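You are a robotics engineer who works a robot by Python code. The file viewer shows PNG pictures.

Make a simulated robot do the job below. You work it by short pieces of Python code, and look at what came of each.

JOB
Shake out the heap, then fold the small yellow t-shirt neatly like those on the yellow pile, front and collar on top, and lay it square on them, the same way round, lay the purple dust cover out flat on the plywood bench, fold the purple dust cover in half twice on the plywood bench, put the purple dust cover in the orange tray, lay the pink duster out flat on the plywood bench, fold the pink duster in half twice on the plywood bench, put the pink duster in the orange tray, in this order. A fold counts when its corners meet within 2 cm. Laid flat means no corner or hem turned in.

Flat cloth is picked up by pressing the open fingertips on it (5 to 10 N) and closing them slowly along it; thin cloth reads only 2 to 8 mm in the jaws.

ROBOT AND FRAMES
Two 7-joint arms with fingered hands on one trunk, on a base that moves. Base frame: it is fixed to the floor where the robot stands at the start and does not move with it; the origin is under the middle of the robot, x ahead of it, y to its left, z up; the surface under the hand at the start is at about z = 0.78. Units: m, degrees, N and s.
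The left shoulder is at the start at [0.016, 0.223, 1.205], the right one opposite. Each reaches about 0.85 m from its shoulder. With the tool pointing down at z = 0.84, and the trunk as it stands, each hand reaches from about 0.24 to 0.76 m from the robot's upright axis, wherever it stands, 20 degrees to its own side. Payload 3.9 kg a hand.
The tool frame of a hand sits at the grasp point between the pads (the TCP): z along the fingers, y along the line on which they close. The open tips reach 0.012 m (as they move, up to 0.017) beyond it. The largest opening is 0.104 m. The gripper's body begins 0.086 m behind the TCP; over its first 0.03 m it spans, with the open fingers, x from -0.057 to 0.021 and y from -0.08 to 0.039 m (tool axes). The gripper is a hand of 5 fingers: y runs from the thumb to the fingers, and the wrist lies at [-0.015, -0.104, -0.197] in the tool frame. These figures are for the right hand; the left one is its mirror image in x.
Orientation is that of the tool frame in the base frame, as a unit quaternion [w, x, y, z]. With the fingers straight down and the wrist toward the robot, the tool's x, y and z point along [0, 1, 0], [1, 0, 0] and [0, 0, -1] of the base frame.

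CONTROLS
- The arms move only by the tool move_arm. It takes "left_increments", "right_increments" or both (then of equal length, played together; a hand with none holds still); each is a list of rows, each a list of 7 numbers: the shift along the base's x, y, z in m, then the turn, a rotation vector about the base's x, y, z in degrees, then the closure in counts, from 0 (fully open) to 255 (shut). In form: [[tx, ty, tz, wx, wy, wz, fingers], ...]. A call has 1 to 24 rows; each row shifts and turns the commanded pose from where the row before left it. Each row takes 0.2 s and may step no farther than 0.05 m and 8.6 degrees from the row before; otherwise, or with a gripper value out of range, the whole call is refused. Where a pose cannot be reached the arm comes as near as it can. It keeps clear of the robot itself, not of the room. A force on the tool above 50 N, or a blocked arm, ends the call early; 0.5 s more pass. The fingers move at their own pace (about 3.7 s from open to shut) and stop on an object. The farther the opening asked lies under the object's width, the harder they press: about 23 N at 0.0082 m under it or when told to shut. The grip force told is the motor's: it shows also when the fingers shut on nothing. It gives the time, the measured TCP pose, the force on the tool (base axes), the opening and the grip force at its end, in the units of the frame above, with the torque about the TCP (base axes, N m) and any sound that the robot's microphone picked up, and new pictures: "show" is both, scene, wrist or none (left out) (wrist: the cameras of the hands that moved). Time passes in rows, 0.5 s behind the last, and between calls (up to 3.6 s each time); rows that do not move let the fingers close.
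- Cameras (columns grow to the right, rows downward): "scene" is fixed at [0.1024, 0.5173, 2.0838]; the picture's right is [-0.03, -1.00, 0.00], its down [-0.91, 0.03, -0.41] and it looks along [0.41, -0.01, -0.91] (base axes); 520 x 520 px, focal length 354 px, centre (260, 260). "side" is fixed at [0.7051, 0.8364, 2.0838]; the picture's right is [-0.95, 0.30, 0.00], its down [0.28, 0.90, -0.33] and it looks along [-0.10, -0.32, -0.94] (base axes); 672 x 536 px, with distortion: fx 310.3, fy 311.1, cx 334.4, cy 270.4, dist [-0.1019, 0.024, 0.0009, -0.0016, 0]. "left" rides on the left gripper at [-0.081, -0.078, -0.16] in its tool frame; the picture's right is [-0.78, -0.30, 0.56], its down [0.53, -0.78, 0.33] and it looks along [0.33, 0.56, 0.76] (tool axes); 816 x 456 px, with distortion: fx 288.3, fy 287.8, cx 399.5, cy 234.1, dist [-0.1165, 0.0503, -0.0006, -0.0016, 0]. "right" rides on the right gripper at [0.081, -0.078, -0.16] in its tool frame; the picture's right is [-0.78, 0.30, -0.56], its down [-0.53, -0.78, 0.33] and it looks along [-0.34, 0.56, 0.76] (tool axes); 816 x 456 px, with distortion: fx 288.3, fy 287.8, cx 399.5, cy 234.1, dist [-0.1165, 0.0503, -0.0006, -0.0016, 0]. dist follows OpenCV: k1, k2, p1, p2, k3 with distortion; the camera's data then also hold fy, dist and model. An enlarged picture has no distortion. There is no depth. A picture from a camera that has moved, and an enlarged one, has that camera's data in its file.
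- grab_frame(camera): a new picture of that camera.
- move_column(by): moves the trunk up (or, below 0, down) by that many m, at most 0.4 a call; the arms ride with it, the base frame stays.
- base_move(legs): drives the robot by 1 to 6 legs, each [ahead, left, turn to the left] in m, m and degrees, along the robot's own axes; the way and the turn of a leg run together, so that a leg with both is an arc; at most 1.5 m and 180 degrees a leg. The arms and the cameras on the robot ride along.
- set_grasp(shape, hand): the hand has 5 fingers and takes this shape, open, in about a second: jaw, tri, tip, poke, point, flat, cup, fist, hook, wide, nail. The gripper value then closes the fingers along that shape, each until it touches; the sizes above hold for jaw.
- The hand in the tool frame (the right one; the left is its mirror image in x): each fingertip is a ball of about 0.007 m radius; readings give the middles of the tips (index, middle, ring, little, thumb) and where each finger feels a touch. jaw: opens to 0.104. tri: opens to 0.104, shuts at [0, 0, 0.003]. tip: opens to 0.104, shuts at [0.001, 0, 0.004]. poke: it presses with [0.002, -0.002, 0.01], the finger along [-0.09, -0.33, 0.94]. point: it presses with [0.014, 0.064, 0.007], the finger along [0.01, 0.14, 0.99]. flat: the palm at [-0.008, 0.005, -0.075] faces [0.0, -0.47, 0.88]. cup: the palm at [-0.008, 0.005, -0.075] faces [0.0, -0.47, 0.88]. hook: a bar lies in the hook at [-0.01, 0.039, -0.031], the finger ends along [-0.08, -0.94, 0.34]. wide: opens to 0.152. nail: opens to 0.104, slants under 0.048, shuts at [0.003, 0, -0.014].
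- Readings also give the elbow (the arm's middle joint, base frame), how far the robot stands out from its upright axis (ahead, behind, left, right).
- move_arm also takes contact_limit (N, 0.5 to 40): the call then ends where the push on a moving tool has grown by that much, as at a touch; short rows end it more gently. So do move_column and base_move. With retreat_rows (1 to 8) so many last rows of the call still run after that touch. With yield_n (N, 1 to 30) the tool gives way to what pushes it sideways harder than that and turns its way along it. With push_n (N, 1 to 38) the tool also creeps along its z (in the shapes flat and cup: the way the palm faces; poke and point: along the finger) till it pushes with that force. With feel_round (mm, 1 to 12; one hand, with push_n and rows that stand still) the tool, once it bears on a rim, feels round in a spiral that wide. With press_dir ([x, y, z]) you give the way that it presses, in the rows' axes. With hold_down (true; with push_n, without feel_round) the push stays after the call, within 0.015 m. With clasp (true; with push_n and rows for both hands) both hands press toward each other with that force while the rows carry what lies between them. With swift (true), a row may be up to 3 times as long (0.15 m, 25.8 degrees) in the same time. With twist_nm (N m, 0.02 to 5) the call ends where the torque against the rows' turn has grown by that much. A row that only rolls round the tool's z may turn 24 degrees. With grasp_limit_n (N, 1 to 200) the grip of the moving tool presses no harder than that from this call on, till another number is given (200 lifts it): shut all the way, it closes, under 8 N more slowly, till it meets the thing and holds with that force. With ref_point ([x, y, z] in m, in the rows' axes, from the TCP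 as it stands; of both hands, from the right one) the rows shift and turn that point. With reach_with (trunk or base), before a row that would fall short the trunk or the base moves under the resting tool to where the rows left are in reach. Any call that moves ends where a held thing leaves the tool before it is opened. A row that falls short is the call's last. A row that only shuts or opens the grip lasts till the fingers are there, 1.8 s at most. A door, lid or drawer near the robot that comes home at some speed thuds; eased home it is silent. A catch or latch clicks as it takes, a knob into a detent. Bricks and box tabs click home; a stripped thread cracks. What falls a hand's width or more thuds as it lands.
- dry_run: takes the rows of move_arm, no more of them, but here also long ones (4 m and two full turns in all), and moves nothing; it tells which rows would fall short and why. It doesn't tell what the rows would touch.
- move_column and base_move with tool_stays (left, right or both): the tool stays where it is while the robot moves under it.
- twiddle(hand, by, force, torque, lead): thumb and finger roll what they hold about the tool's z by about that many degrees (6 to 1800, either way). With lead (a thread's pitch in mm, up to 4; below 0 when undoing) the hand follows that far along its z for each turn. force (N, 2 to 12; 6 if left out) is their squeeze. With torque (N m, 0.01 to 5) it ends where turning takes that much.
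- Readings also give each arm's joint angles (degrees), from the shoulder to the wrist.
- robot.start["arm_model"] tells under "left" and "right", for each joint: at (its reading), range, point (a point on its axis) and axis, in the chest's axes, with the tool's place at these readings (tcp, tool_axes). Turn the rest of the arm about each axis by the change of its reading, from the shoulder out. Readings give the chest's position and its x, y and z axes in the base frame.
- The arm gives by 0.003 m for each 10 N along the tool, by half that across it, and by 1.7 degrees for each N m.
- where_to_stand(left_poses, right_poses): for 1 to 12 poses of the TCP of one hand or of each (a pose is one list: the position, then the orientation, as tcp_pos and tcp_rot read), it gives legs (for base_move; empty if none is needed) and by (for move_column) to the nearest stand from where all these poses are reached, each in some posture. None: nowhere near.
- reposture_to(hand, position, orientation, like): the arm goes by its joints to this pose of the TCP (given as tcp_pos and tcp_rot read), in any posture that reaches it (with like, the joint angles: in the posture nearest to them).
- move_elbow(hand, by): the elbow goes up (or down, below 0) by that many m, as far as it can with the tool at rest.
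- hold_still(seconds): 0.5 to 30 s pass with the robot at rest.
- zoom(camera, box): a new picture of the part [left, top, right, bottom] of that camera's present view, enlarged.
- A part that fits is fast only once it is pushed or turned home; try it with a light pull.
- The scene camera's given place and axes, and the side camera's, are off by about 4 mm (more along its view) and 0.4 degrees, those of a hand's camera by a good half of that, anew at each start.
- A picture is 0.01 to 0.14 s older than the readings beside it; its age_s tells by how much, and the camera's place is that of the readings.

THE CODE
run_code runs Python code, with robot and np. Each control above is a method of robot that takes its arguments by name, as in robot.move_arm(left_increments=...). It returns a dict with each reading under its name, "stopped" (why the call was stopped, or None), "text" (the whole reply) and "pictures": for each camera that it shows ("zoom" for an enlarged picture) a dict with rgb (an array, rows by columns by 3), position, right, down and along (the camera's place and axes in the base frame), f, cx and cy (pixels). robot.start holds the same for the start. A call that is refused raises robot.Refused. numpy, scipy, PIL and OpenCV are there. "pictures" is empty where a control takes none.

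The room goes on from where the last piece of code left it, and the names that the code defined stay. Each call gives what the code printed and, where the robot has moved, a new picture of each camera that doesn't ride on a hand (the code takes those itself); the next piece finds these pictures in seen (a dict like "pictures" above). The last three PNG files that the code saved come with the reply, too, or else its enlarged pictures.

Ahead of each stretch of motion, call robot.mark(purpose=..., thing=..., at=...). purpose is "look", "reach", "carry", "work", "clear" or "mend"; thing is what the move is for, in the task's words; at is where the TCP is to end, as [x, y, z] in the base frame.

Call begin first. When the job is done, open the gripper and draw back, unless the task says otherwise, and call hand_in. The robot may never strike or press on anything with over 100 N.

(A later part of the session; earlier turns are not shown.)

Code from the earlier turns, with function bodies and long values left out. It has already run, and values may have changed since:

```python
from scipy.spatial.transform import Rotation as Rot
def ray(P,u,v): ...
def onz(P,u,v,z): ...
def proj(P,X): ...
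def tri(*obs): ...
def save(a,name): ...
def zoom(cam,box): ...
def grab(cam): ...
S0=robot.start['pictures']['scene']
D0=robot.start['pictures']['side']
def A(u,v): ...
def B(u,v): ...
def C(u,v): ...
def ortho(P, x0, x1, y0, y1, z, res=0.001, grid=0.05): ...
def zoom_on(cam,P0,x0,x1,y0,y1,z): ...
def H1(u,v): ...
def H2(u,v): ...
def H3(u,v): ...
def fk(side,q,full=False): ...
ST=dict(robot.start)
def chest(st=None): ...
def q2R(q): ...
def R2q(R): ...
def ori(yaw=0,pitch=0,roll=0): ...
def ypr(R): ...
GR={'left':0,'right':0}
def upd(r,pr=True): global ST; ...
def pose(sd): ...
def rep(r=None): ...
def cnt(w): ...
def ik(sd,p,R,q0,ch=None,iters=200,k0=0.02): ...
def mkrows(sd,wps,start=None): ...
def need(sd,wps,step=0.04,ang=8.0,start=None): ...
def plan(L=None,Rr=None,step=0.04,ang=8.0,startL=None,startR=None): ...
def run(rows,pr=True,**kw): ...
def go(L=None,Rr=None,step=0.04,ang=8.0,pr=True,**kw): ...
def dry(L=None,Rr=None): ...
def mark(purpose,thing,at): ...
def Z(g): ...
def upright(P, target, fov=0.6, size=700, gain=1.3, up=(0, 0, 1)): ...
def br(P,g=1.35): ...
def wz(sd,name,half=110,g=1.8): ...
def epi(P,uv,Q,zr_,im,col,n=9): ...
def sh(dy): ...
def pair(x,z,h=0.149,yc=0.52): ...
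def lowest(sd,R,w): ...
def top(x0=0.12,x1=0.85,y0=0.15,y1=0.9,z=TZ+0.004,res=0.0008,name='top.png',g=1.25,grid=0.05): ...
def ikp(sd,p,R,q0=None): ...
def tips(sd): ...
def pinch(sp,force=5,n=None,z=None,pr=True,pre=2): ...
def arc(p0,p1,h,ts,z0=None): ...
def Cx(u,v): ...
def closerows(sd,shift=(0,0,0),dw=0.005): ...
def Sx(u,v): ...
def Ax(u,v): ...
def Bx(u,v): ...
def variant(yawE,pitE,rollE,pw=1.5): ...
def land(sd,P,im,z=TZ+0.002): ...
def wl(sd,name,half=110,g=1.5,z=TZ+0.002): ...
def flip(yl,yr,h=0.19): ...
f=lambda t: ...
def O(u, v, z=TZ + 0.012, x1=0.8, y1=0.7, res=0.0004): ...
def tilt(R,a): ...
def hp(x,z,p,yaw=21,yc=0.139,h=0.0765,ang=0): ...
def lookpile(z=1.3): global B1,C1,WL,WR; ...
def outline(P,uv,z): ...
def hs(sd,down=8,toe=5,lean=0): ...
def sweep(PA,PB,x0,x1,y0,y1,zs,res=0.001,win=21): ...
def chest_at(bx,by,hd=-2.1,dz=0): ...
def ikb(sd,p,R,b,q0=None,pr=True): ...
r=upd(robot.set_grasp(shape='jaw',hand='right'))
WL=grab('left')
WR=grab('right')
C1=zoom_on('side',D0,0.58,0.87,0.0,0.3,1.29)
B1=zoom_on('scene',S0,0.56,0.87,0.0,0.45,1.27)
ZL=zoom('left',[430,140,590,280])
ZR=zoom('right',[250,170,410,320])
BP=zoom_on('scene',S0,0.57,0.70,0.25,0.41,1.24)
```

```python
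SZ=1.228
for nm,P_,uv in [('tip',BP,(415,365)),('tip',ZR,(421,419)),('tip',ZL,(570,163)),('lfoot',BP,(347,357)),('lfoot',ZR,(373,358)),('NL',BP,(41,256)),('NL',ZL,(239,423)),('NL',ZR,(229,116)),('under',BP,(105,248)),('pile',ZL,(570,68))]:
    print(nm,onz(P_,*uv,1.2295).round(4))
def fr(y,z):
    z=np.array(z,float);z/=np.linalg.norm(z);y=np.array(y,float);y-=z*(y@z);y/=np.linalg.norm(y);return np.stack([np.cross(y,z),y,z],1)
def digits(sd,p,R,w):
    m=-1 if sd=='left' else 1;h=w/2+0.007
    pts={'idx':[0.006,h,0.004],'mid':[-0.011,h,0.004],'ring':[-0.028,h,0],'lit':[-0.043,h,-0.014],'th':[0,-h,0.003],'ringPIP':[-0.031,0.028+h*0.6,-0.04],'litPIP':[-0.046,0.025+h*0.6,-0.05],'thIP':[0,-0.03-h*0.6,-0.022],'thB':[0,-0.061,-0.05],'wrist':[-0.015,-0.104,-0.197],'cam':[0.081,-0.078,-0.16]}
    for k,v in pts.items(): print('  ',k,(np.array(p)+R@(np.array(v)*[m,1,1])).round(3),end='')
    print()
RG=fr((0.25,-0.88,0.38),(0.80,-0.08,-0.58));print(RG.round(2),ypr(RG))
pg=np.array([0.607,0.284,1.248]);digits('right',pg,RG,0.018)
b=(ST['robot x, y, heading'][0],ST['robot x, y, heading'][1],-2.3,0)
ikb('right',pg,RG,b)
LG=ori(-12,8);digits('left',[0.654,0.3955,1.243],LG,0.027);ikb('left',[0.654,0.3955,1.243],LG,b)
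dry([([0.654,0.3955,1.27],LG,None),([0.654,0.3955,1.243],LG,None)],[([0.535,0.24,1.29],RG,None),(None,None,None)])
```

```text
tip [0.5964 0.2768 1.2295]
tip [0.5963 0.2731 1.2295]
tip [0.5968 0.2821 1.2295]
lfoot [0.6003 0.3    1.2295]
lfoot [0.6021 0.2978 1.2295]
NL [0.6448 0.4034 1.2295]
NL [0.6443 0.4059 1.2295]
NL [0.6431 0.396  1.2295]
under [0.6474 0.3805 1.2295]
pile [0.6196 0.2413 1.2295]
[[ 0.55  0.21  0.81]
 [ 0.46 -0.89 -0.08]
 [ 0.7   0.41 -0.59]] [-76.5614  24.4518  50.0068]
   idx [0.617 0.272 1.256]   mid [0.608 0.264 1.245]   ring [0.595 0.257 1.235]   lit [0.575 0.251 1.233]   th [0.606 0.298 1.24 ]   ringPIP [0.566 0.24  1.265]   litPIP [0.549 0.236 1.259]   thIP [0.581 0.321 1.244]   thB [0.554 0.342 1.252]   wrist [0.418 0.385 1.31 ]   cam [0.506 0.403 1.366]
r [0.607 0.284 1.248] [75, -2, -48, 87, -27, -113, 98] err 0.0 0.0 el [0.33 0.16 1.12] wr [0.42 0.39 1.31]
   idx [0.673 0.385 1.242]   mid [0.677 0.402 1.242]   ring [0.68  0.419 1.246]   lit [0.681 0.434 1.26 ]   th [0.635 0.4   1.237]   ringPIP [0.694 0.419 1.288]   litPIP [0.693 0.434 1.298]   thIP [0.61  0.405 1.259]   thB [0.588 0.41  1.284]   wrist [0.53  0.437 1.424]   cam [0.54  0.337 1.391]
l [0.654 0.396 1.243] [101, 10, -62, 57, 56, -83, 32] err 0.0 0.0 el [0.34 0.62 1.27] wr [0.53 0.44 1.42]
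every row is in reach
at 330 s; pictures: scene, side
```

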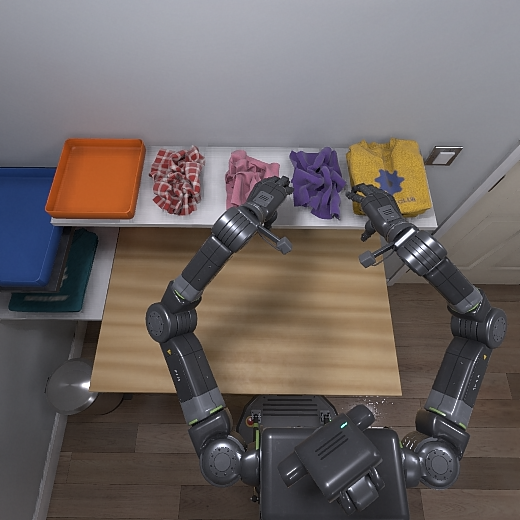

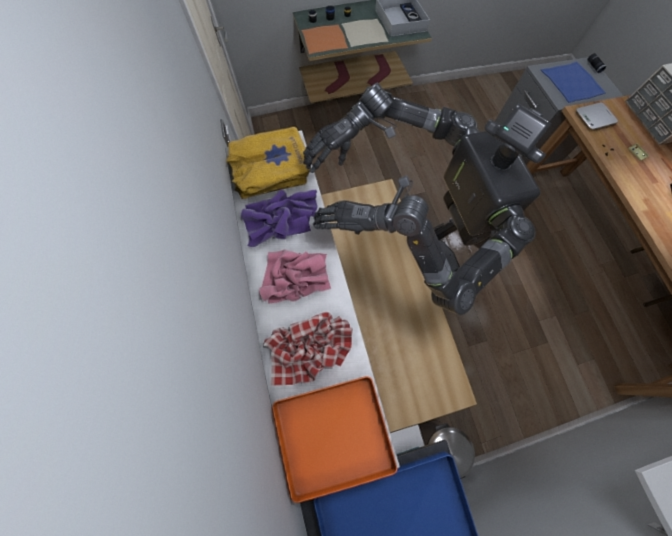

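```python
RG=fr((0.42,-0.77,0.48),(0.80,0.10,-0.58));print(RG.round(2),ypr(RG))
pg=np.array([0.607,0.285,1.248]);digits('right',pg,RG,0.018);ikb('right',pg,RG,b)
mark('reach','purple dust cover',[0.654,0.3955,1.243])
L=[([0.635,0.41,1.305],ori(-18,13),cnt(0.05),6),([0.653,0.3955,1.268],LG,cnt(0.027),4)]
Rr=[([0.535,0.24,1.305],None,cnt(0.05)),([0.535,0.24,1.29],RG,cnt(0.02))]
Rr=[([0.54,0.245,1.31],Rot.from_rotvec(0.6*Rot.from_matrix(RG@pose('right')[1].T).as_rotvec()).as_matrix()@pose('right')[1],cnt(0.05)),([0.535,0.24,1.29],RG,cnt(0.02))]
dry(L,Rr)
r=go(L,Rr,step=0.025)
print(tips('left'))
wl('left','a.png',z=1.231);wz('right','b.png',half=150)
```

```text
[[ 0.4   0.44  0.81]
 [ 0.63 -0.77  0.1 ]
 [ 0.66  0.47 -0.58]] [-60.4321  27.9534  48.6148]
   idx [0.62  0.277 1.257]   mid [0.613 0.266 1.246]   ring [0.603 0.255 1.237]   lit [0.585 0.244 1.235]   th [0.602 0.298 1.239]   ringPIP [0.579 0.232 1.268]   litPIP [0.563 0.224 1.263]   thIP [0.572 0.313 1.242]   thB [0.54  0.327 1.249]   wrist [0.397 0.336 1.304]   cam [0.477 0.38  1.359]
r [0.607 0.285 1.248] [78, 11, -55, 98, -7, -105, 101] err 0.0 0.0 el [0.32 0.09 1.14] wr [0.4  0.34 1.3 ]
every row is in reach
  | left joints allow a turn about the tool's z of: [50.0, -50.0]
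  | right joints allow a turn about the tool's z of: [0.0, -110.0]
  L [0.6534 0.3958 1.2682] ypr [-12.   8.   0.] F [-0.2, 0.0, -0.1] w 0.0276 g 0.0 q [103, 7, -56, 53, 53, -86, 28] el [0.34, 0.609, 1.281]
  R [0.5351 0.2397 1.2899] ypr [-60.  28.  48.] F [0.2, 0.2, -0.4] w 0.0182 g 0.2 q [93, 25, -63, 114, 14, -116, 111] el [0.305, 0.016, 1.221]
  t 333.5 base [-0.0028, 0.3729, -2.3] chest [-0.0238, 0.3733, 1.2035]
[[0.6721 0.3855 1.2677]
 [0.6769 0.4019 1.2676]
 [0.6796 0.4183 1.2714]
 [0.6834 0.4321 1.2836]
 [0.6325 0.4005 1.2624]]
at 334 s; pictures: scene, side, a.png, b.png
```

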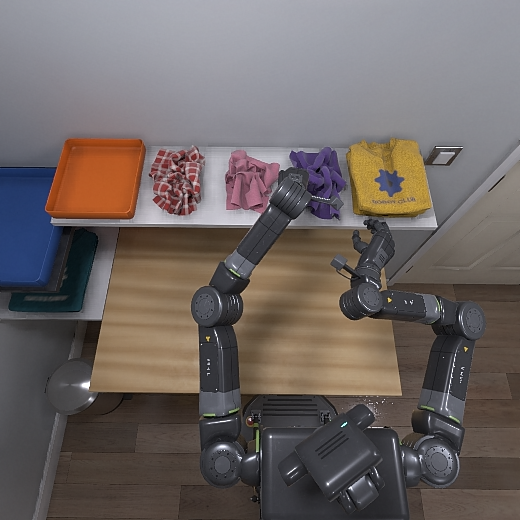

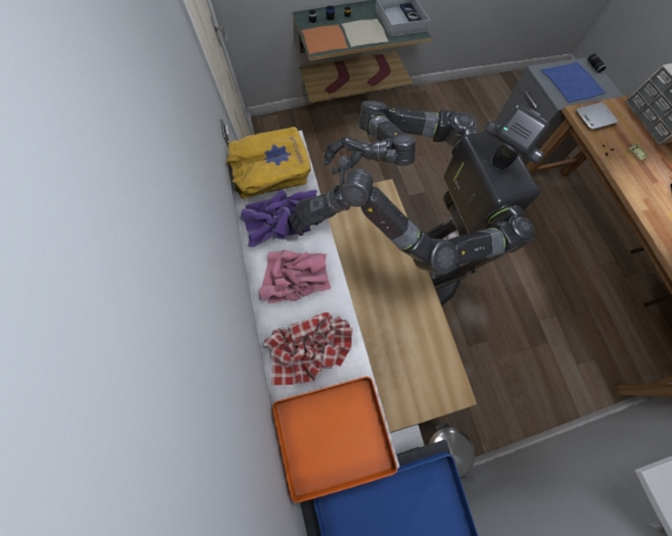

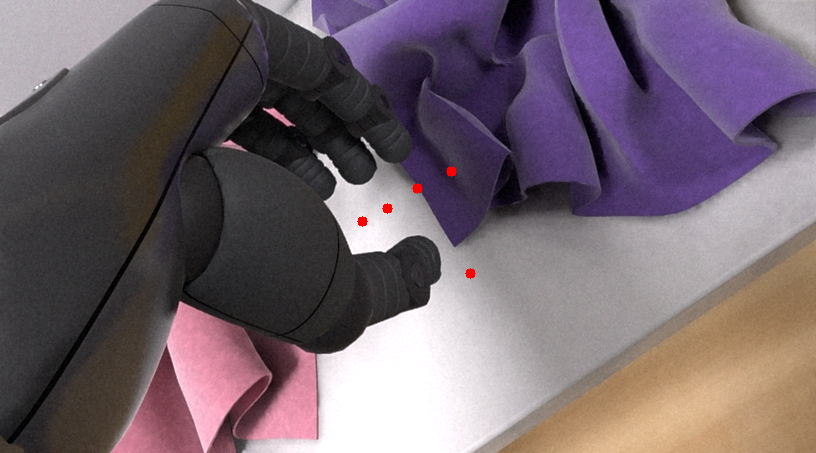

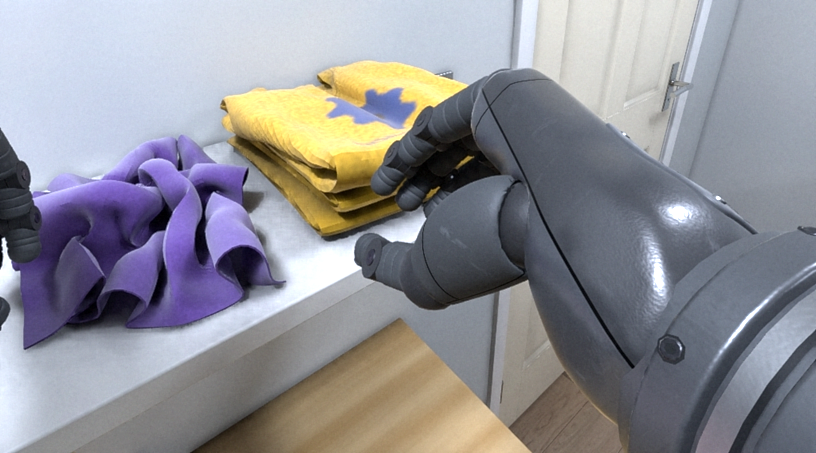

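```python
r=pinch({'left':((0.6535,0.393),(0.007,-0.001))},force=4,z=SZ+0.016)
print(tips('left'))
wz('left','a.png');z=zoom('right',[130,150,330,380]);save(br(z,1.6),'b.png')
```

```text
| left joints allow a turn about the tool's z of: [50.0, -50.0]
  L [0.6613 0.391  1.2391] ypr [-12.   8.   0.] F [-0.3, 0.1, 0.3] w 0.0 g 1.4 q [100, 8, -57, 54, 52, -84, 29] el [0.344, 0.61, 1.262]
  R [0.5351 0.2399 1.2898] ypr [-60.  28.  48.] F [0.3, 0.1, -0.5] w 0.0182 g 0.1 q [93, 25, -63, 114, 14, -116, 111] el [0.305, 0.016, 1.221]
  t 336.7 base [-0.0028, 0.3729, -2.3] chest [-0.0237, 0.3733, 1.2035]
[[0.6637 0.3834 1.2358]
 [0.6649 0.401  1.2355]
 [0.6661 0.4185 1.2385]
 [0.671  0.4328 1.2512]
 [0.6546 0.3932 1.2338]]
at 337 s; pictures: scene, side, a.png, b.png
```

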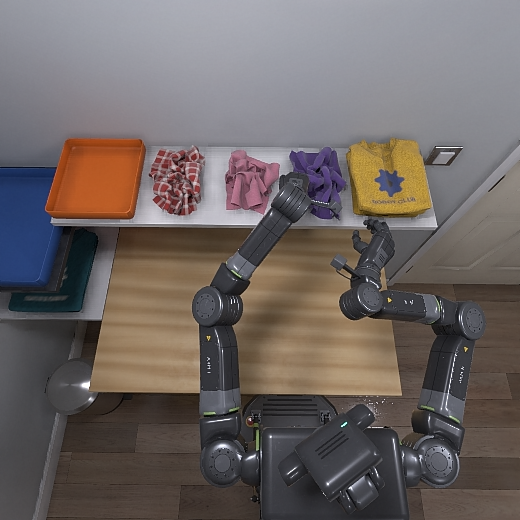

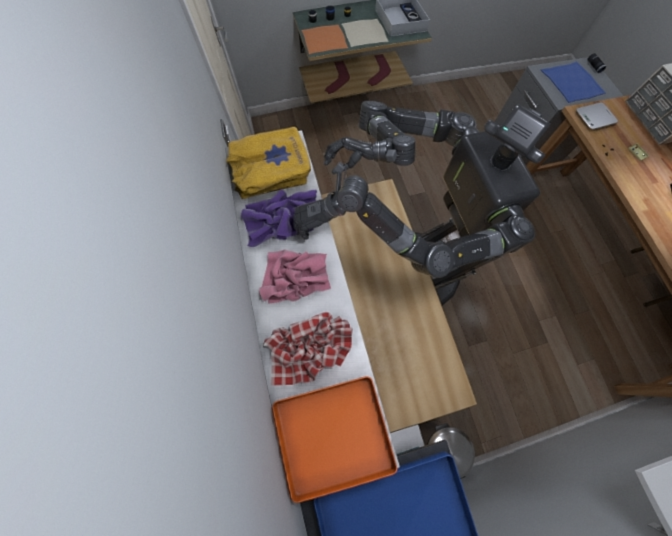

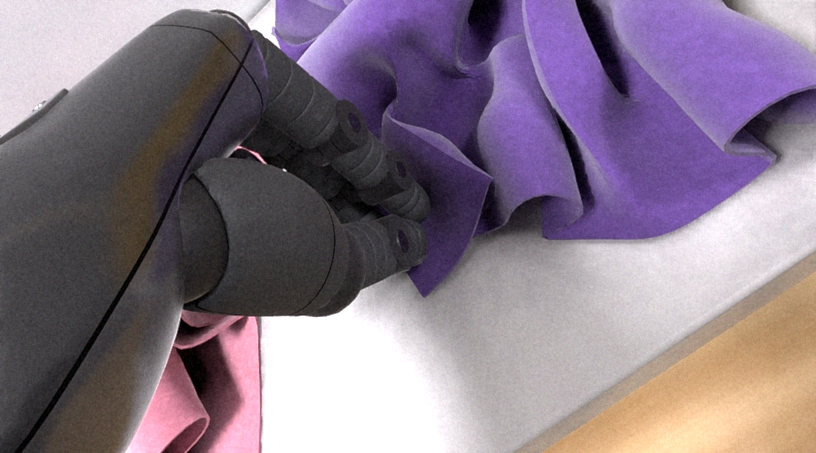

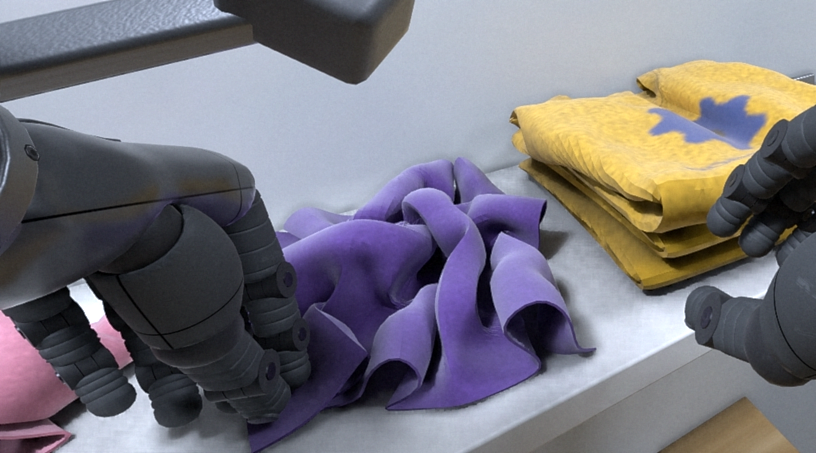

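```python
mark('mend','purple dust cover',[0.664,0.39,1.243])
r=go([([0.661,0.391,1.252],None,255),([0.662,0.389,1.264],ori(-14,3),cnt(0.034),5)],None,step=0.012)
print(tips('left'))
ZL=wl('left','a.png',z=1.231);z=zoom('right',[130,150,330,380]);save(br(z,1.6),'b.png')
```

```text
| left joints allow a turn about the tool's z of: [30.0, -40.0]
  L [0.6614 0.3886 1.264 ] ypr [-14.   3.   0.] F [-0.7, 0.2, -0.2] w 0.0346 g 0.1 q [106, 1, -55, 38, 55, -86, 20] el [0.335, 0.573, 1.299]
  R [0.535  0.2396 1.2898] ypr [-60.  28.  48.] F [0.5, 0.1, -0.5] w 0.0182 g 0.0 q [93, 25, -63, 114, 14, -116, 111] el [0.305, 0.016, 1.221]
  t 338.9 base [-0.0028, 0.3729, -2.3] chest [-0.0238, 0.3731, 1.2034]
[[0.6835 0.3774 1.2617]
 [0.6874 0.3934 1.2607]
 [0.6922 0.41   1.2652]
 [0.6972 0.4241 1.2777]
 [0.6374 0.3951 1.2596]]
at 339 s; pictures: scene, side, a.png, b.png
```

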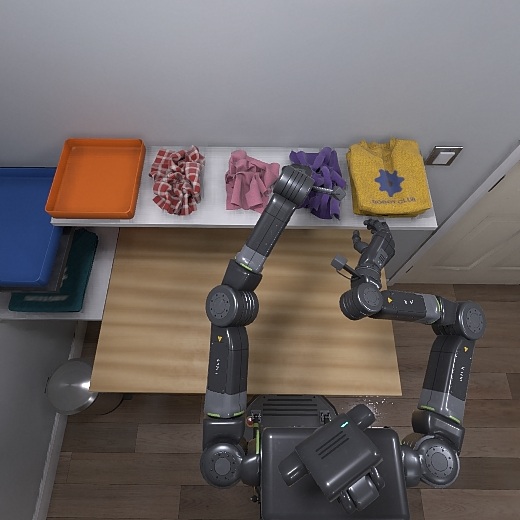

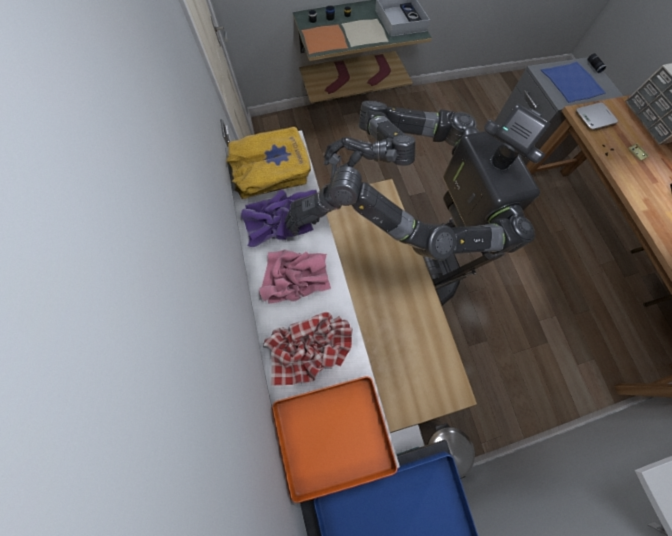

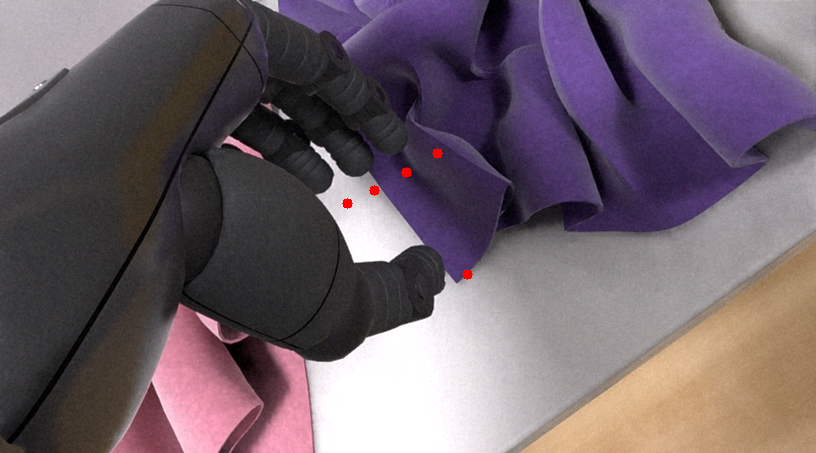

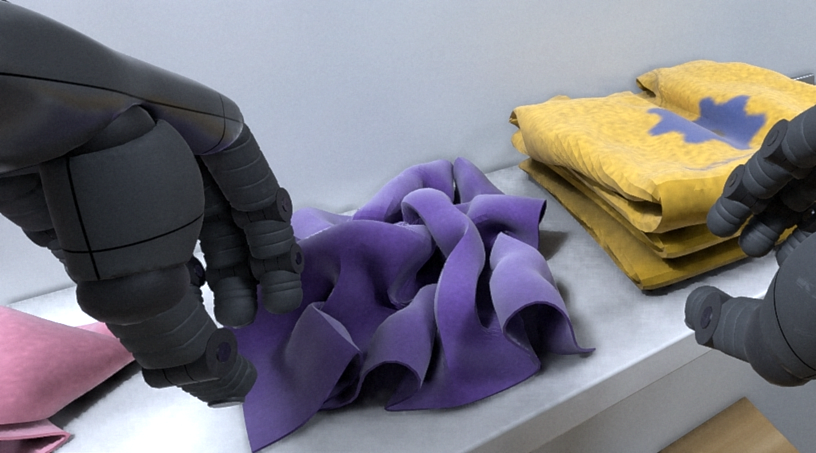

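```python
mark('reach','purple dust cover',[0.676,0.39,1.24])
r=go([([0.6695,0.3915,1.256],ori(-8,2),cnt(0.032))],None,step=0.012,pr=False)
r=pinch({'left':((0.6695,0.3915),(0.007,-0.001))},force=7,z=SZ+0.016,n=9,pre=3)
print(tips('left'))
wz('left','a.png');z=zoom('right',[130,150,330,380]);save(br(z,1.6),'b.png')
```

```text
| left joints allow a turn about the tool's z of: [30.0, -30.0]
  L [0.6764 0.3901 1.2318] ypr [-8.  2. -0.] F [-1.2, 0.5, 8.4] w 0.0067 g 22.8 q [104, 0, -56, 35, 52, -83, 24] el [0.338, 0.565, 1.284]
  R [0.5345 0.2396 1.29  ] ypr [-60.  28.  48.] F [0.5, 0.1, -0.6] w 0.0182 g 0.2 q [93, 25, -63, 114, 14, -115, 111] el [0.305, 0.016, 1.221]
  t 344.3 base [-0.0028, 0.3729, -2.3] chest [-0.0254, 0.3731, 1.2035]
[[0.6853 0.3824 1.2301]
 [0.6868 0.3995 1.2292]
 [0.687  0.417  1.2306]
 [0.6898 0.4313 1.244 ]
 [0.6727 0.3902 1.2322]]
at 344 s; pictures: scene, side, a.png, b.png
```

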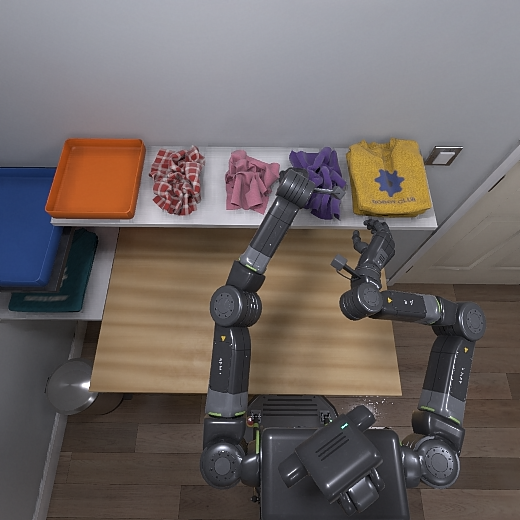

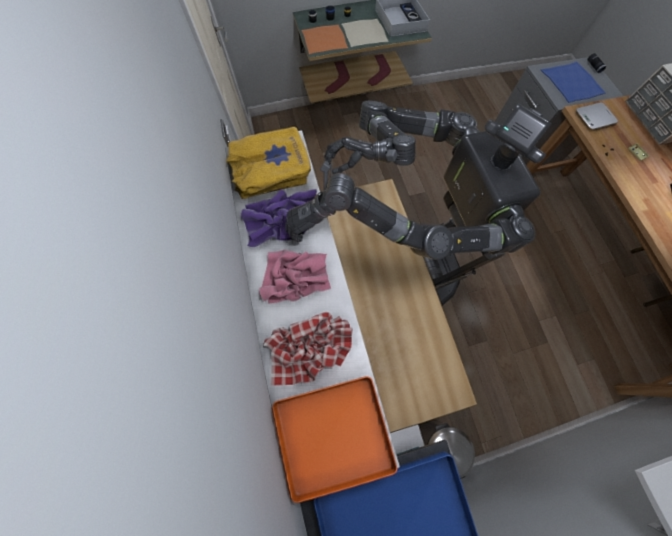

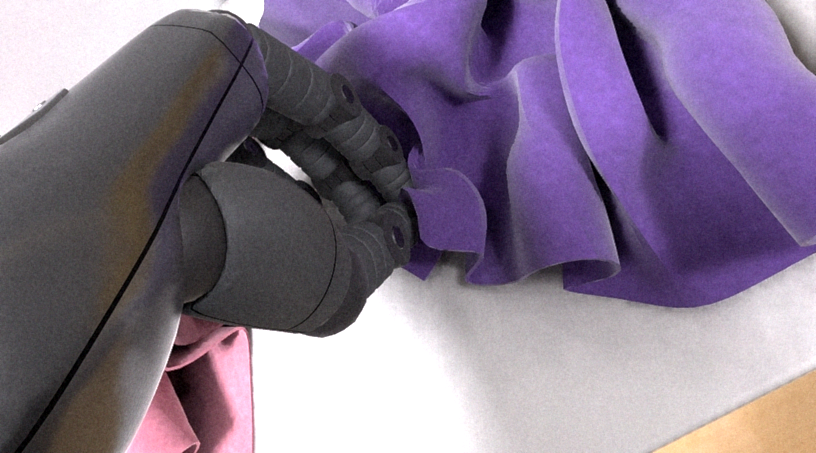

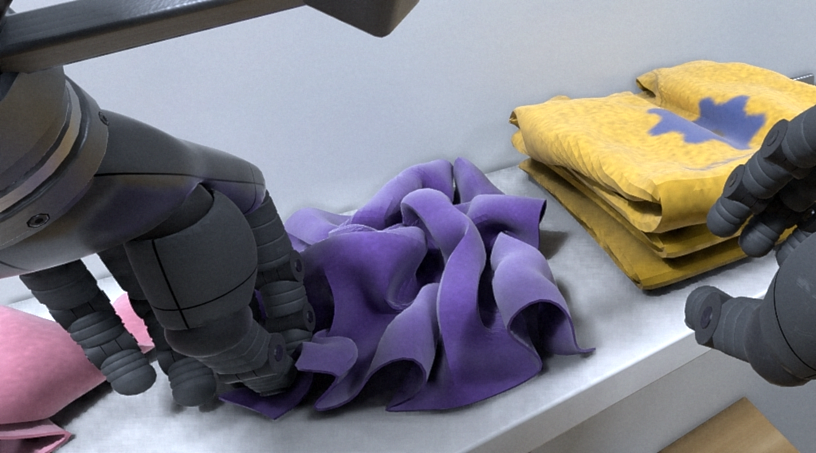

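```python
mark('carry','purple dust cover',[0.63,0.45,1.31])
r=go([([0.674,0.391,1.25],None,255),([0.66,0.41,1.285],ori(-20,10),None),([0.635,0.445,1.305],ori(-38,18),None)],None,step=0.02)
wz('left','a.png',half=150);ZR=zoom('right',[100,120,340,380]);save(br(ZR,1.6),'b.png')
BP=zoom_on('scene',S0,0.57,0.80,0.24,0.47,1.25);save(br(BP,1.6),'c.png')
```

```text
| left joints allow a turn about the tool's z of: [40.0, -110.0]
  L [0.6351 0.4456 1.3004] ypr [-38.  18.  -0.] F [-0.8, -0.4, -0.2] w 0.0022 g 22.5 q [97, 19, -43, 63, 67, -81, 1] el [0.336, 0.678, 1.248]
  R [0.5353 0.24   1.2898] ypr [-60.  28.  48.] F [0.6, 0.1, -0.3] w 0.0182 g 0.0 q [93, 25, -63, 114, 14, -115, 111] el [0.305, 0.016, 1.221]
  t 346.5 base [-0.0028, 0.3729, -2.3] chest [-0.0237, 0.3736, 1.2035]
at 347 s; pictures: scene, side, a.png, b.png, c.png
```

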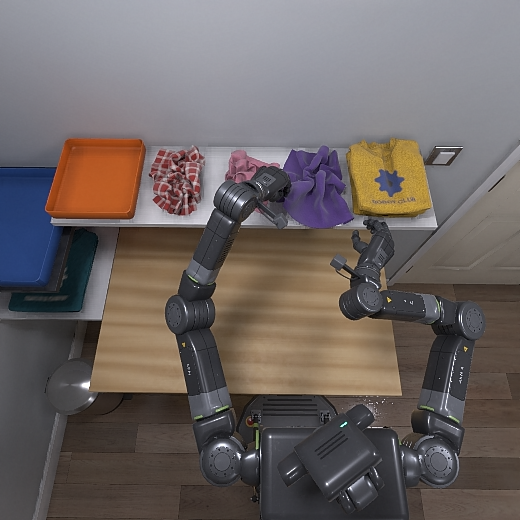

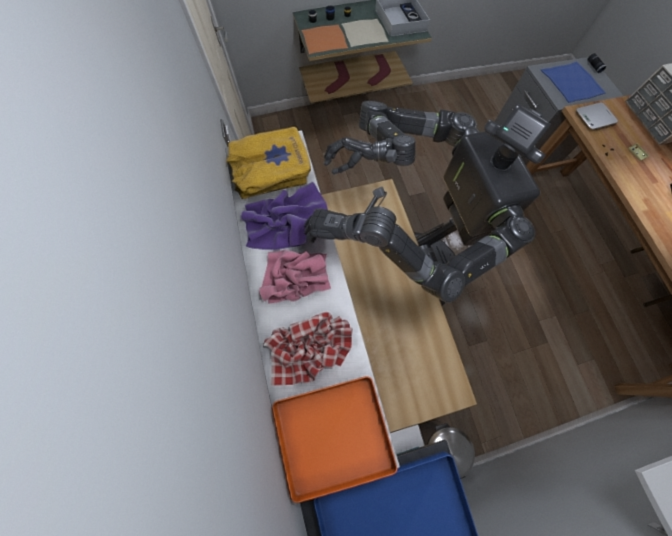

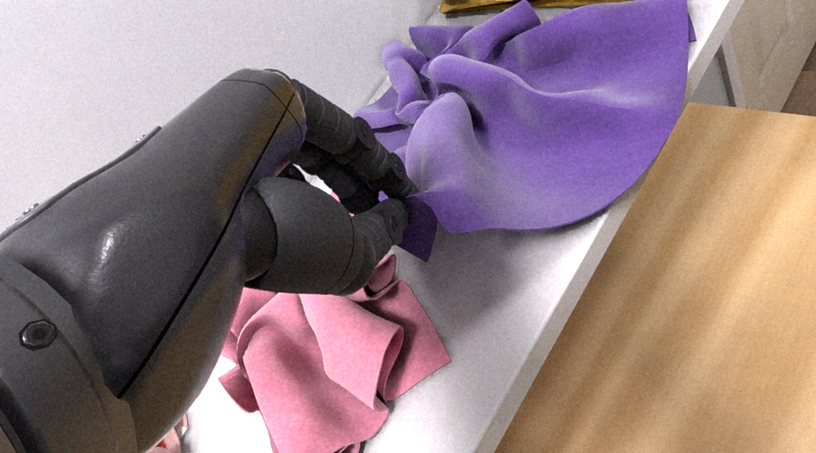

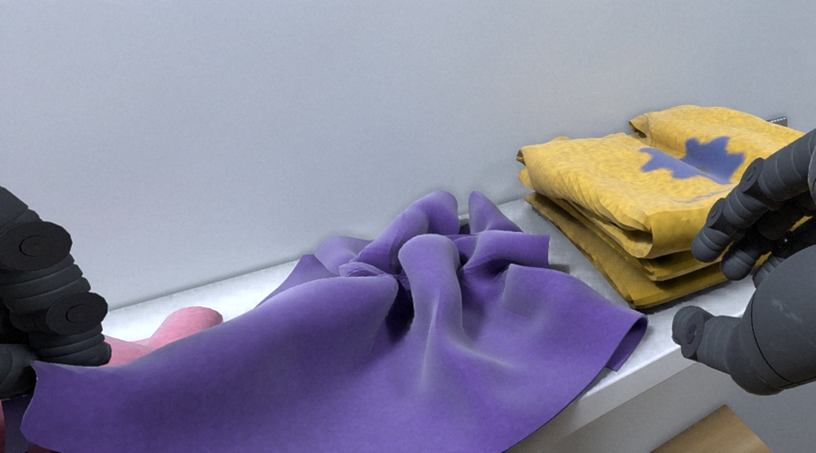

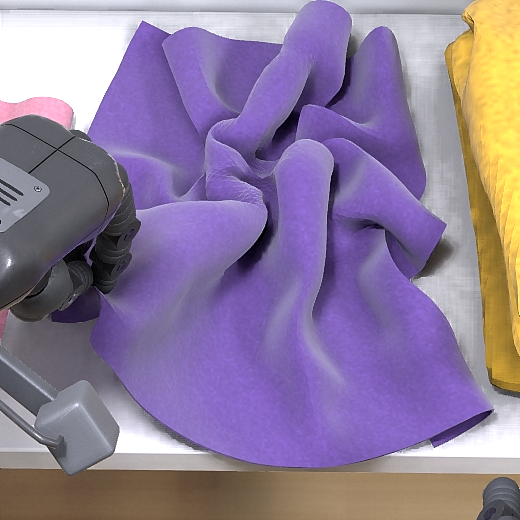

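```python
mark('carry','purple dust cover',[0.58,0.50,1.43])
L=[([0.61,0.47,1.36],ori(-35,30),None),([0.585,0.495,1.42],ori(-32,40),None)]
dry(L,None)
r=go(L,None,step=0.02)
wz('left','a.png',half=150);ZR=zoom('right',[100,120,340,380]);save(br(ZR,1.6),'b.png')
BP=zoom_on('scene',S0,0.54,0.80,0.22,0.47,1.25);save(br(BP,1.6),'c.png')
```

```text
every row is in reach
  | left joints allow a turn about the tool's z of: [80.0, -140.0]
  L [0.5851 0.4943 1.4199] ypr [-32.  40.   0.] F [-0.8, 0.1, 0.0] w 0.0012 g 22.5 q [97, 30, -35, 83, 63, -74, 14] el [0.313, 0.739, 1.25]
  R [0.535  0.2409 1.2899] ypr [-60.  28.  48.] F [0.6, 0.1, -0.4] w 0.0182 g 0.1 q [93, 25, -63, 114, 14, -115, 111] el [0.305, 0.016, 1.221]
  t 349.6 base [-0.0028, 0.3729, -2.3] chest [-0.0242, 0.3743, 1.2033]
at 350 s; pictures: scene, side, a.png, b.png, c.png
```

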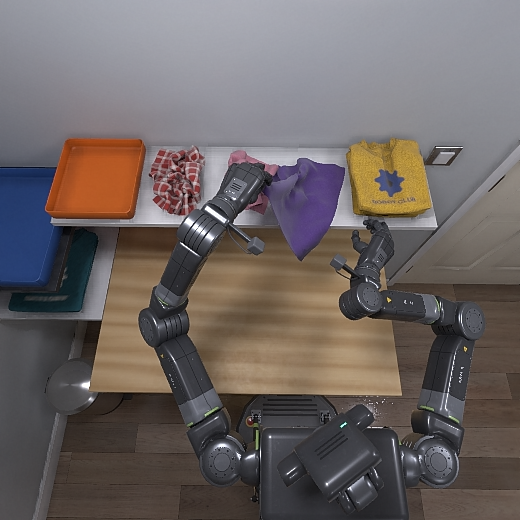

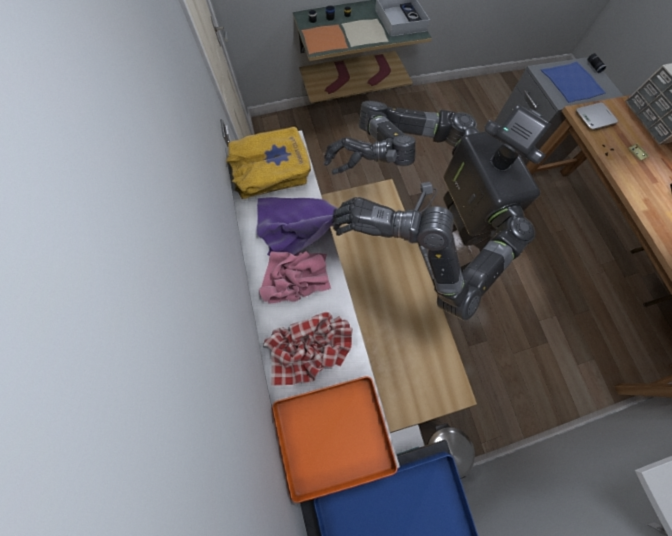

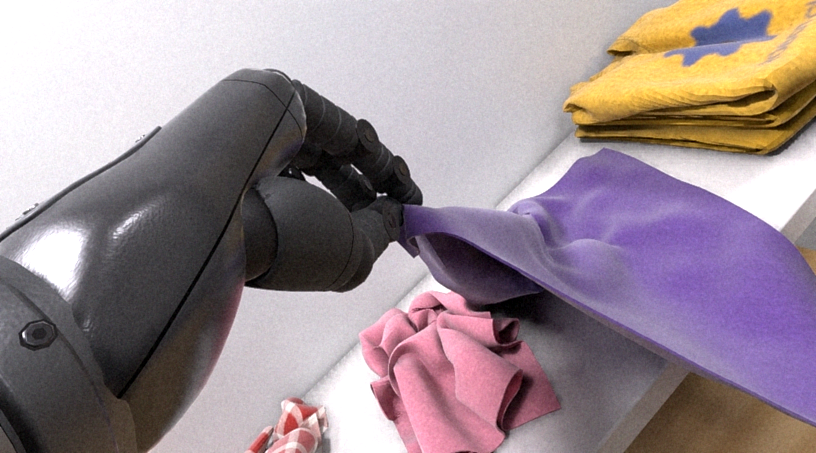

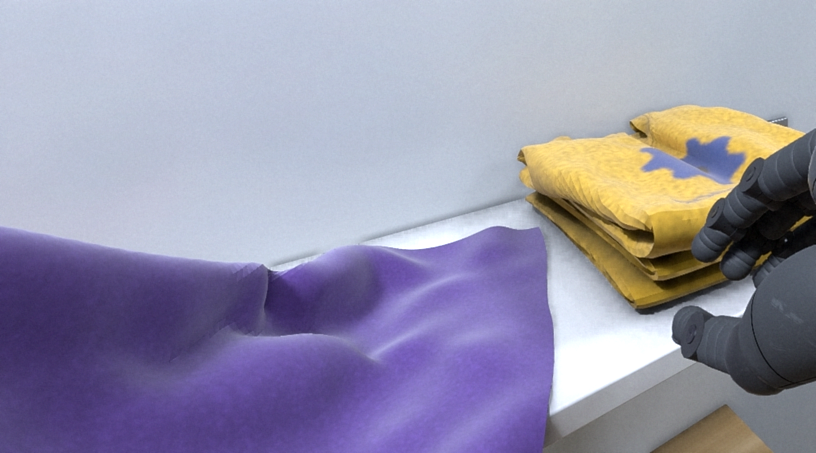

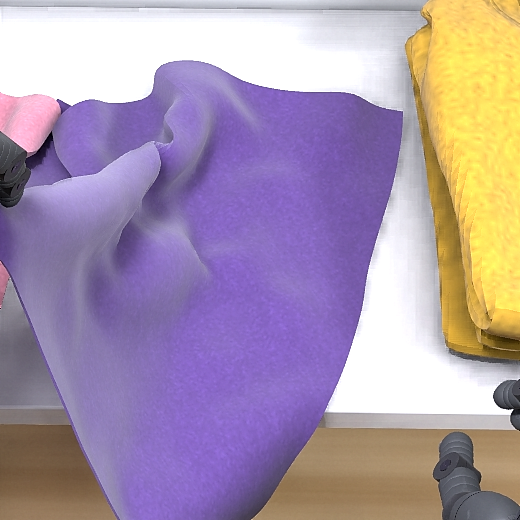

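```python
BP=zoom('scene',[255,150,365,275]);save(br(BP,1.5),'a.png')
CP=zoom('side',[245,180,355,265]);save(br(CP,1.5),'b.png')
WL=grab('left');WR=grab('right')
save(np.vstack([br(WL,1.4),br(WR,1.4)]),'c.png')
```

```text
at 352 s; pictures: a.png, b.png, c.png
```

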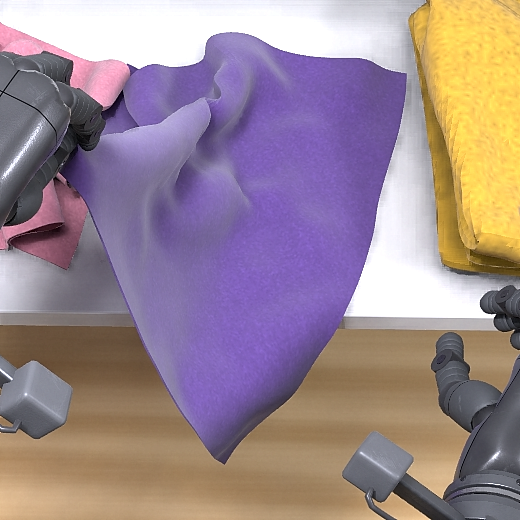

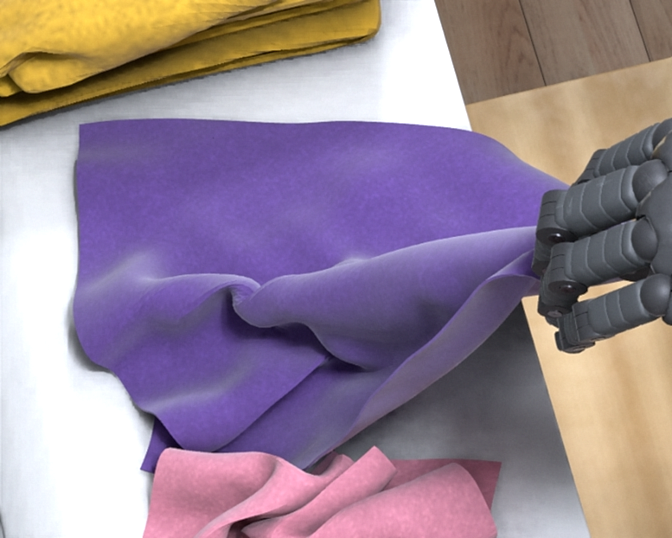

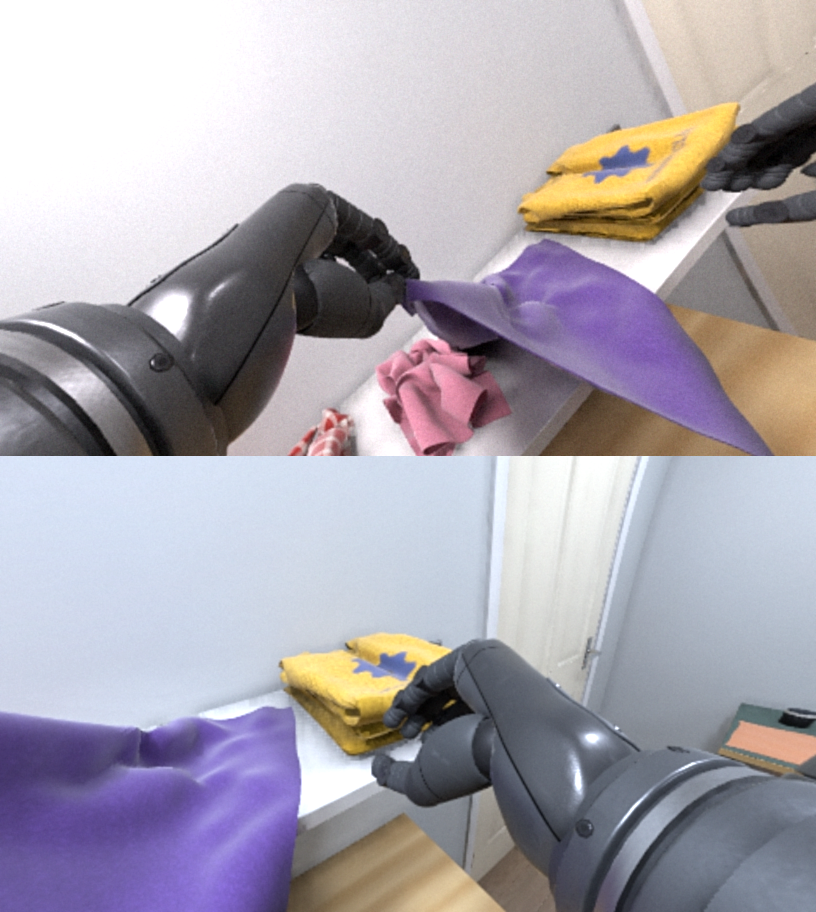

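```python
def edge3(PA,ptsA,PB,polyB):
    polyB=np.array(polyB,float);dense=np.vstack([np.linspace(polyB[i],polyB[i+1],40) for i in range(len(polyB)-1)])
    out=[]
    for u,v in ptsA:
        best=min(((tri((PA,u,v),(PB,a,b_)),a,b_) for a,b_ in dense),key=lambda t:t[0][1][0])
        out.append(best[0][0]);print((u,v),best[0][0].round(3),best[0][1],np.round(best[1:]))
    return np.array(out)
hem=edge3(BP,[(110,260),(140,335),(165,385),(190,425),(205,447)],WL,[(470,325),(530,357),(600,388),(680,422),(755,455)])
rt=edge3(BP,[(405,75),(375,225),(340,325),(310,372),(275,410),(245,440)],WL,[(547,240),(600,266),(660,298),(700,350),(725,395),(770,455)])
for z in (1.12,1.15,1.18,1.21): print(onz(BP,224,463,z))
```

```text
(110, 260) [0.558 0.469 1.342] [0.0, 0.0] [515. 349.]
(140, 335) [0.529 0.45  1.302] [0.0002, 0.0002] [593. 385.]
(165, 385) [0.512 0.434 1.269] [0.0, 0.0] [657. 412.]
(190, 425) [0.501 0.417 1.233] [0.0001, 0.0001] [726. 442.]
(205, 447) [0.502 0.403 1.199] [0.0018, 0.0018] [755. 455.]
(405, 75) [0.785 0.239 1.217] [0.0005, 0.0005] [547. 240.]
(375, 225) [0.664 0.273 1.205] [0.0003, 0.0003] [606. 269.]
(340, 325) [0.581 0.308 1.213] [0.0, 0.0] [662. 301.]
(310, 372) [0.558 0.327 1.191] [0.0002, 0.0002] [691. 338.]
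(275, 410) [0.54 0.35 1.17] [0.0001, 0.0001] [719. 383.]
(245, 440) [0.522 0.371 1.161] [0.0001, 0.0001] [750. 429.]
[0.523  0.3809 1.12  ]
[0.5099 0.3852 1.15  ]
[0.4968 0.3894 1.18  ]
[0.4837 0.3937 1.21  ]
at 352 s; pictures: none, as the robot has not moved
```

```python
tipc=np.array([0.499,0.389,1.176])
RG2=fr((-0.05,-0.88,0.47),(0.98,-0.13,-0.12));print(RG2.round(2),ypr(RG2))
pg=tipc+np.array([0.014,-0.002,0.008]);digits('right',pg,RG2,0.035)
for bb in [(-0.03,0.55,-2.3,0),(-0.04,0.625,-2.3,0),(-0.08,0.625,-2.3,0)]:
    print(bb)
    ikb('right',pg,RG2,bb);ikb('right',pg-0.05*RG2[:,2],RG2,bb);ikb('right',*pose('right'),bb);ikb('left',*pose('left'),bb)
```

```text
[[ 0.17 -0.06  0.98]
 [ 0.46 -0.88 -0.13]
 [ 0.87  0.47 -0.12]] [-93.8339  28.14    82.1457]
   idx [0.516 0.368 1.2  ]   mid [0.514 0.36  1.185]   ring [0.507 0.353 1.171]   lit [0.491 0.348 1.16 ]   th [0.517 0.408 1.172]   ringPIP [0.466 0.34  1.182]   litPIP [0.454 0.338 1.169]   thIP [0.494 0.429 1.166]   thB [0.467 0.447 1.161]   wrist [0.323 0.497 1.146]   cam [0.374 0.514 1.237]
(-0.03, 0.55, -2.3, 0)
r [0.513 0.387 1.184] [45, 11, -49, 111, -60, -98, 114] err 0.0 0.0 el [0.21 0.27 0.98] wr [0.32 0.5  1.15]
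r [0.464 0.394 1.19 ] [37, 5, -46, 121, -69, -95, 104] err 0.0 0.0 el [0.18 0.3  0.95] wr [0.27 0.5  1.15]
r [0.535 0.241 1.29 ] [84, 51, -51, 114, 22, -92, 100] err 0.0 0.0 el [0.19 0.07 1.19] wr [0.32 0.29 1.35]
l [0.585 0.494 1.42 ] [105, 11, -49, 69, 53, -65, 25] err 0.0 0.0 el [0.31 0.8  1.29] wr [0.42 0.62 1.5 ]
(-0.04, 0.625, -2.3, 0)
r [0.513 0.387 1.184] [51, 28, -53, 116, -46, -100, 123] err 0.0 0.0 el [0.2  0.25 1.02] wr [0.32 0.5  1.15]
r [0.464 0.394 1.19 ] [41, 22, -44, 125, -55, -98, 111] err 0.0 0.0 el [0.17 0.28 0.97] wr [0.27 0.5  1.15]
r [0.535 0.241 1.29 ] [81, 60, -48, 109, 26, -80, 96] err 0.0 0.0 el [0.14 0.12 1.18] wr [0.32 0.29 1.35]
l [0.585 0.494 1.42 ] [108, -1, -52, 56, 49, -61, 27] err 0.0 0.0 el [0.29 0.81 1.31] wr [0.42 0.62 1.5 ]
(-0.08, 0.625, -2.3, 0)
r [0.513 0.387 1.184] [54, 26, -53, 107, -44, -96, 127] err 0.0 0.0 el [0.17 0.26 1.03] wr [0.32 0.5  1.15]
r [0.464 0.394 1.19 ] [50, 26, -52, 117, -47, -101, 120] err 0.0 0.0 el [0.16 0.26 1.01] wr [0.27 0.5  1.15]
r [0.535 0.241 1.29 ] [82, 54, -50, 100, 24, -76, 94] err 0.0 0.0 el [0.12 0.14 1.18] wr [0.32 0.29 1.35]
l [0.585 0.494 1.42 ] [110, -6, -50, 40, 52, -54, 16] err 0.0 0.0 el [0.25 0.79 1.32] wr [0.42 0.62 1.5 ]
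at 352 s; pictures: none, as the robot has not moved
```

```python
mark('reach','purple dust cover',[0.513,0.387,1.184])
r=upd(robot.base_move(legs=[[-0.056,0.225,0]],tool_stays='both'))
RG2=fr((0.08,-0.87,0.48),(0.97,-0.02,-0.2))
pg=tipc+np.array([0.014,-0.002,0.008]);pre=pg-0.065*RG2[:,2]
Rr=[([0.47,0.29,1.24],Rot.from_rotvec(0.5*Rot.from_matrix(RG2@pose('right')[1].T).as_rotvec()).as_matrix()@pose('right')[1],cnt(0.03)),(pre,RG2,cnt(0.04))]
dry(None,Rr+[(pg,None,None)])
digits('right',pre,RG2,0.04)
BP=zoom('scene',[255,150,365,275]);save(br(BP,1.5),'a.png')
```

```text
L [0.584  0.4909 1.4205] ypr [-32.  40.   0.] F [-0.7, 0.0, -0.1] w 0.0012 g 23.5 q [105, 0, -45, 57, 46, -63, 22] el [0.287, 0.795, 1.296]
  R [0.5347 0.2381 1.289 ] ypr [-60.  28.  48.] F [0.7, 0.0, -0.8] w 0.0182 g 0.1 q [85, 57, -54, 108, 25, -81, 99] el [0.141, 0.104, 1.194]
  t 357.2 base [-0.0515, 0.603, -2.3] chest [-0.0723, 0.5982, 1.2025]
every row is in reach
   idx [0.457 0.368 1.214]   mid [0.453 0.359 1.2  ]   ring [0.446 0.351 1.186]   lit [0.43  0.344 1.176]   th [0.45  0.412 1.184]   ringPIP [0.408 0.335 1.2  ]   litPIP [0.395 0.331 1.188]   thIP [0.424 0.429 1.179]   thB [0.395 0.443 1.178]   wrist [0.245 0.476 1.174]   cam [0.301 0.499 1.261]
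at 357 s; pictures: scene, side, a.png
```

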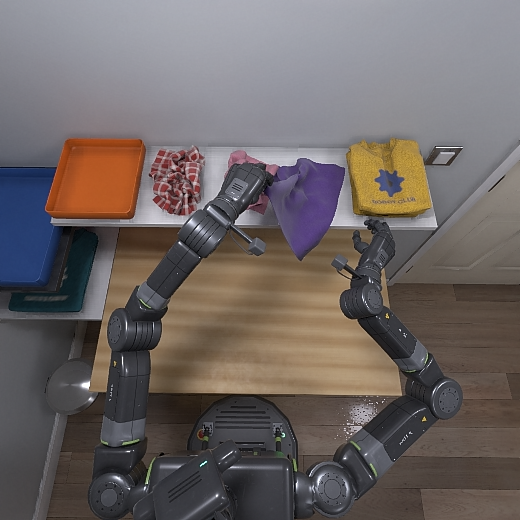

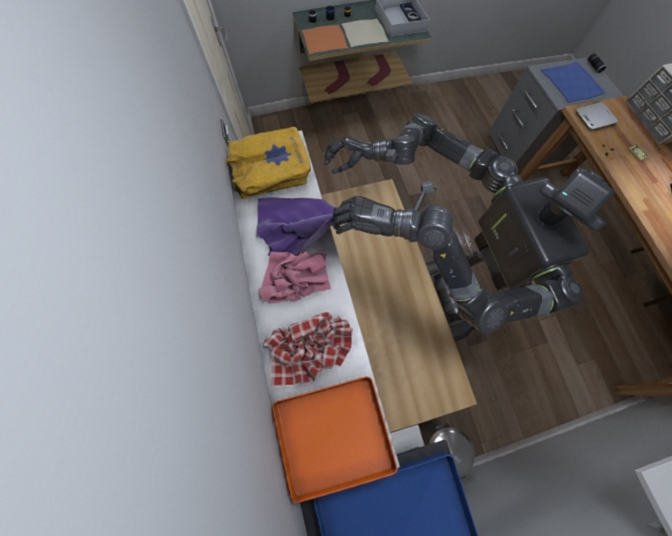

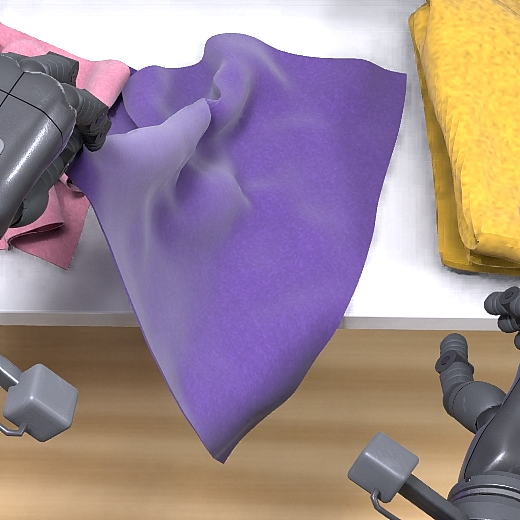

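```python
r=go(None,Rr,step=0.03)
ZR=wz('right','a.png',half=130,g=1.6);BP=zoom('scene',[275,225,335,285]);save(br(BP,1.5),'b.png')
print(tips('right'))
```

```text
| right joints allow a turn about the tool's z of: [70.0, -160.0]
  L [0.5838 0.4911 1.4205] ypr [-32.  40.   0.] F [-0.5, -0.1, 0.1] w 0.0012 g 22.5 q [106, 0, -45, 57, 46, -63, 22] el [0.287, 0.794, 1.296]
  R [0.4488 0.3889 1.1976] ypr [-85.  29.  77.] F [0.6, 0.2, -0.9] w 0.0365 g 0.1 q [66, 36, -68, 130, -30, -115, 126] el [0.204, 0.191, 1.089]
  t 359.7 base [-0.0515, 0.603, -2.4] chest [-0.0722, 0.5993, 1.2016]
[[0.4554 0.3671 1.2151]
 [0.4525 0.36   1.2002]
 [0.4462 0.3518 1.188 ]
 [0.4312 0.3428 1.1769]
 [0.45   0.4123 1.1836]]
at 360 s; pictures: scene, side, a.png, b.png
```

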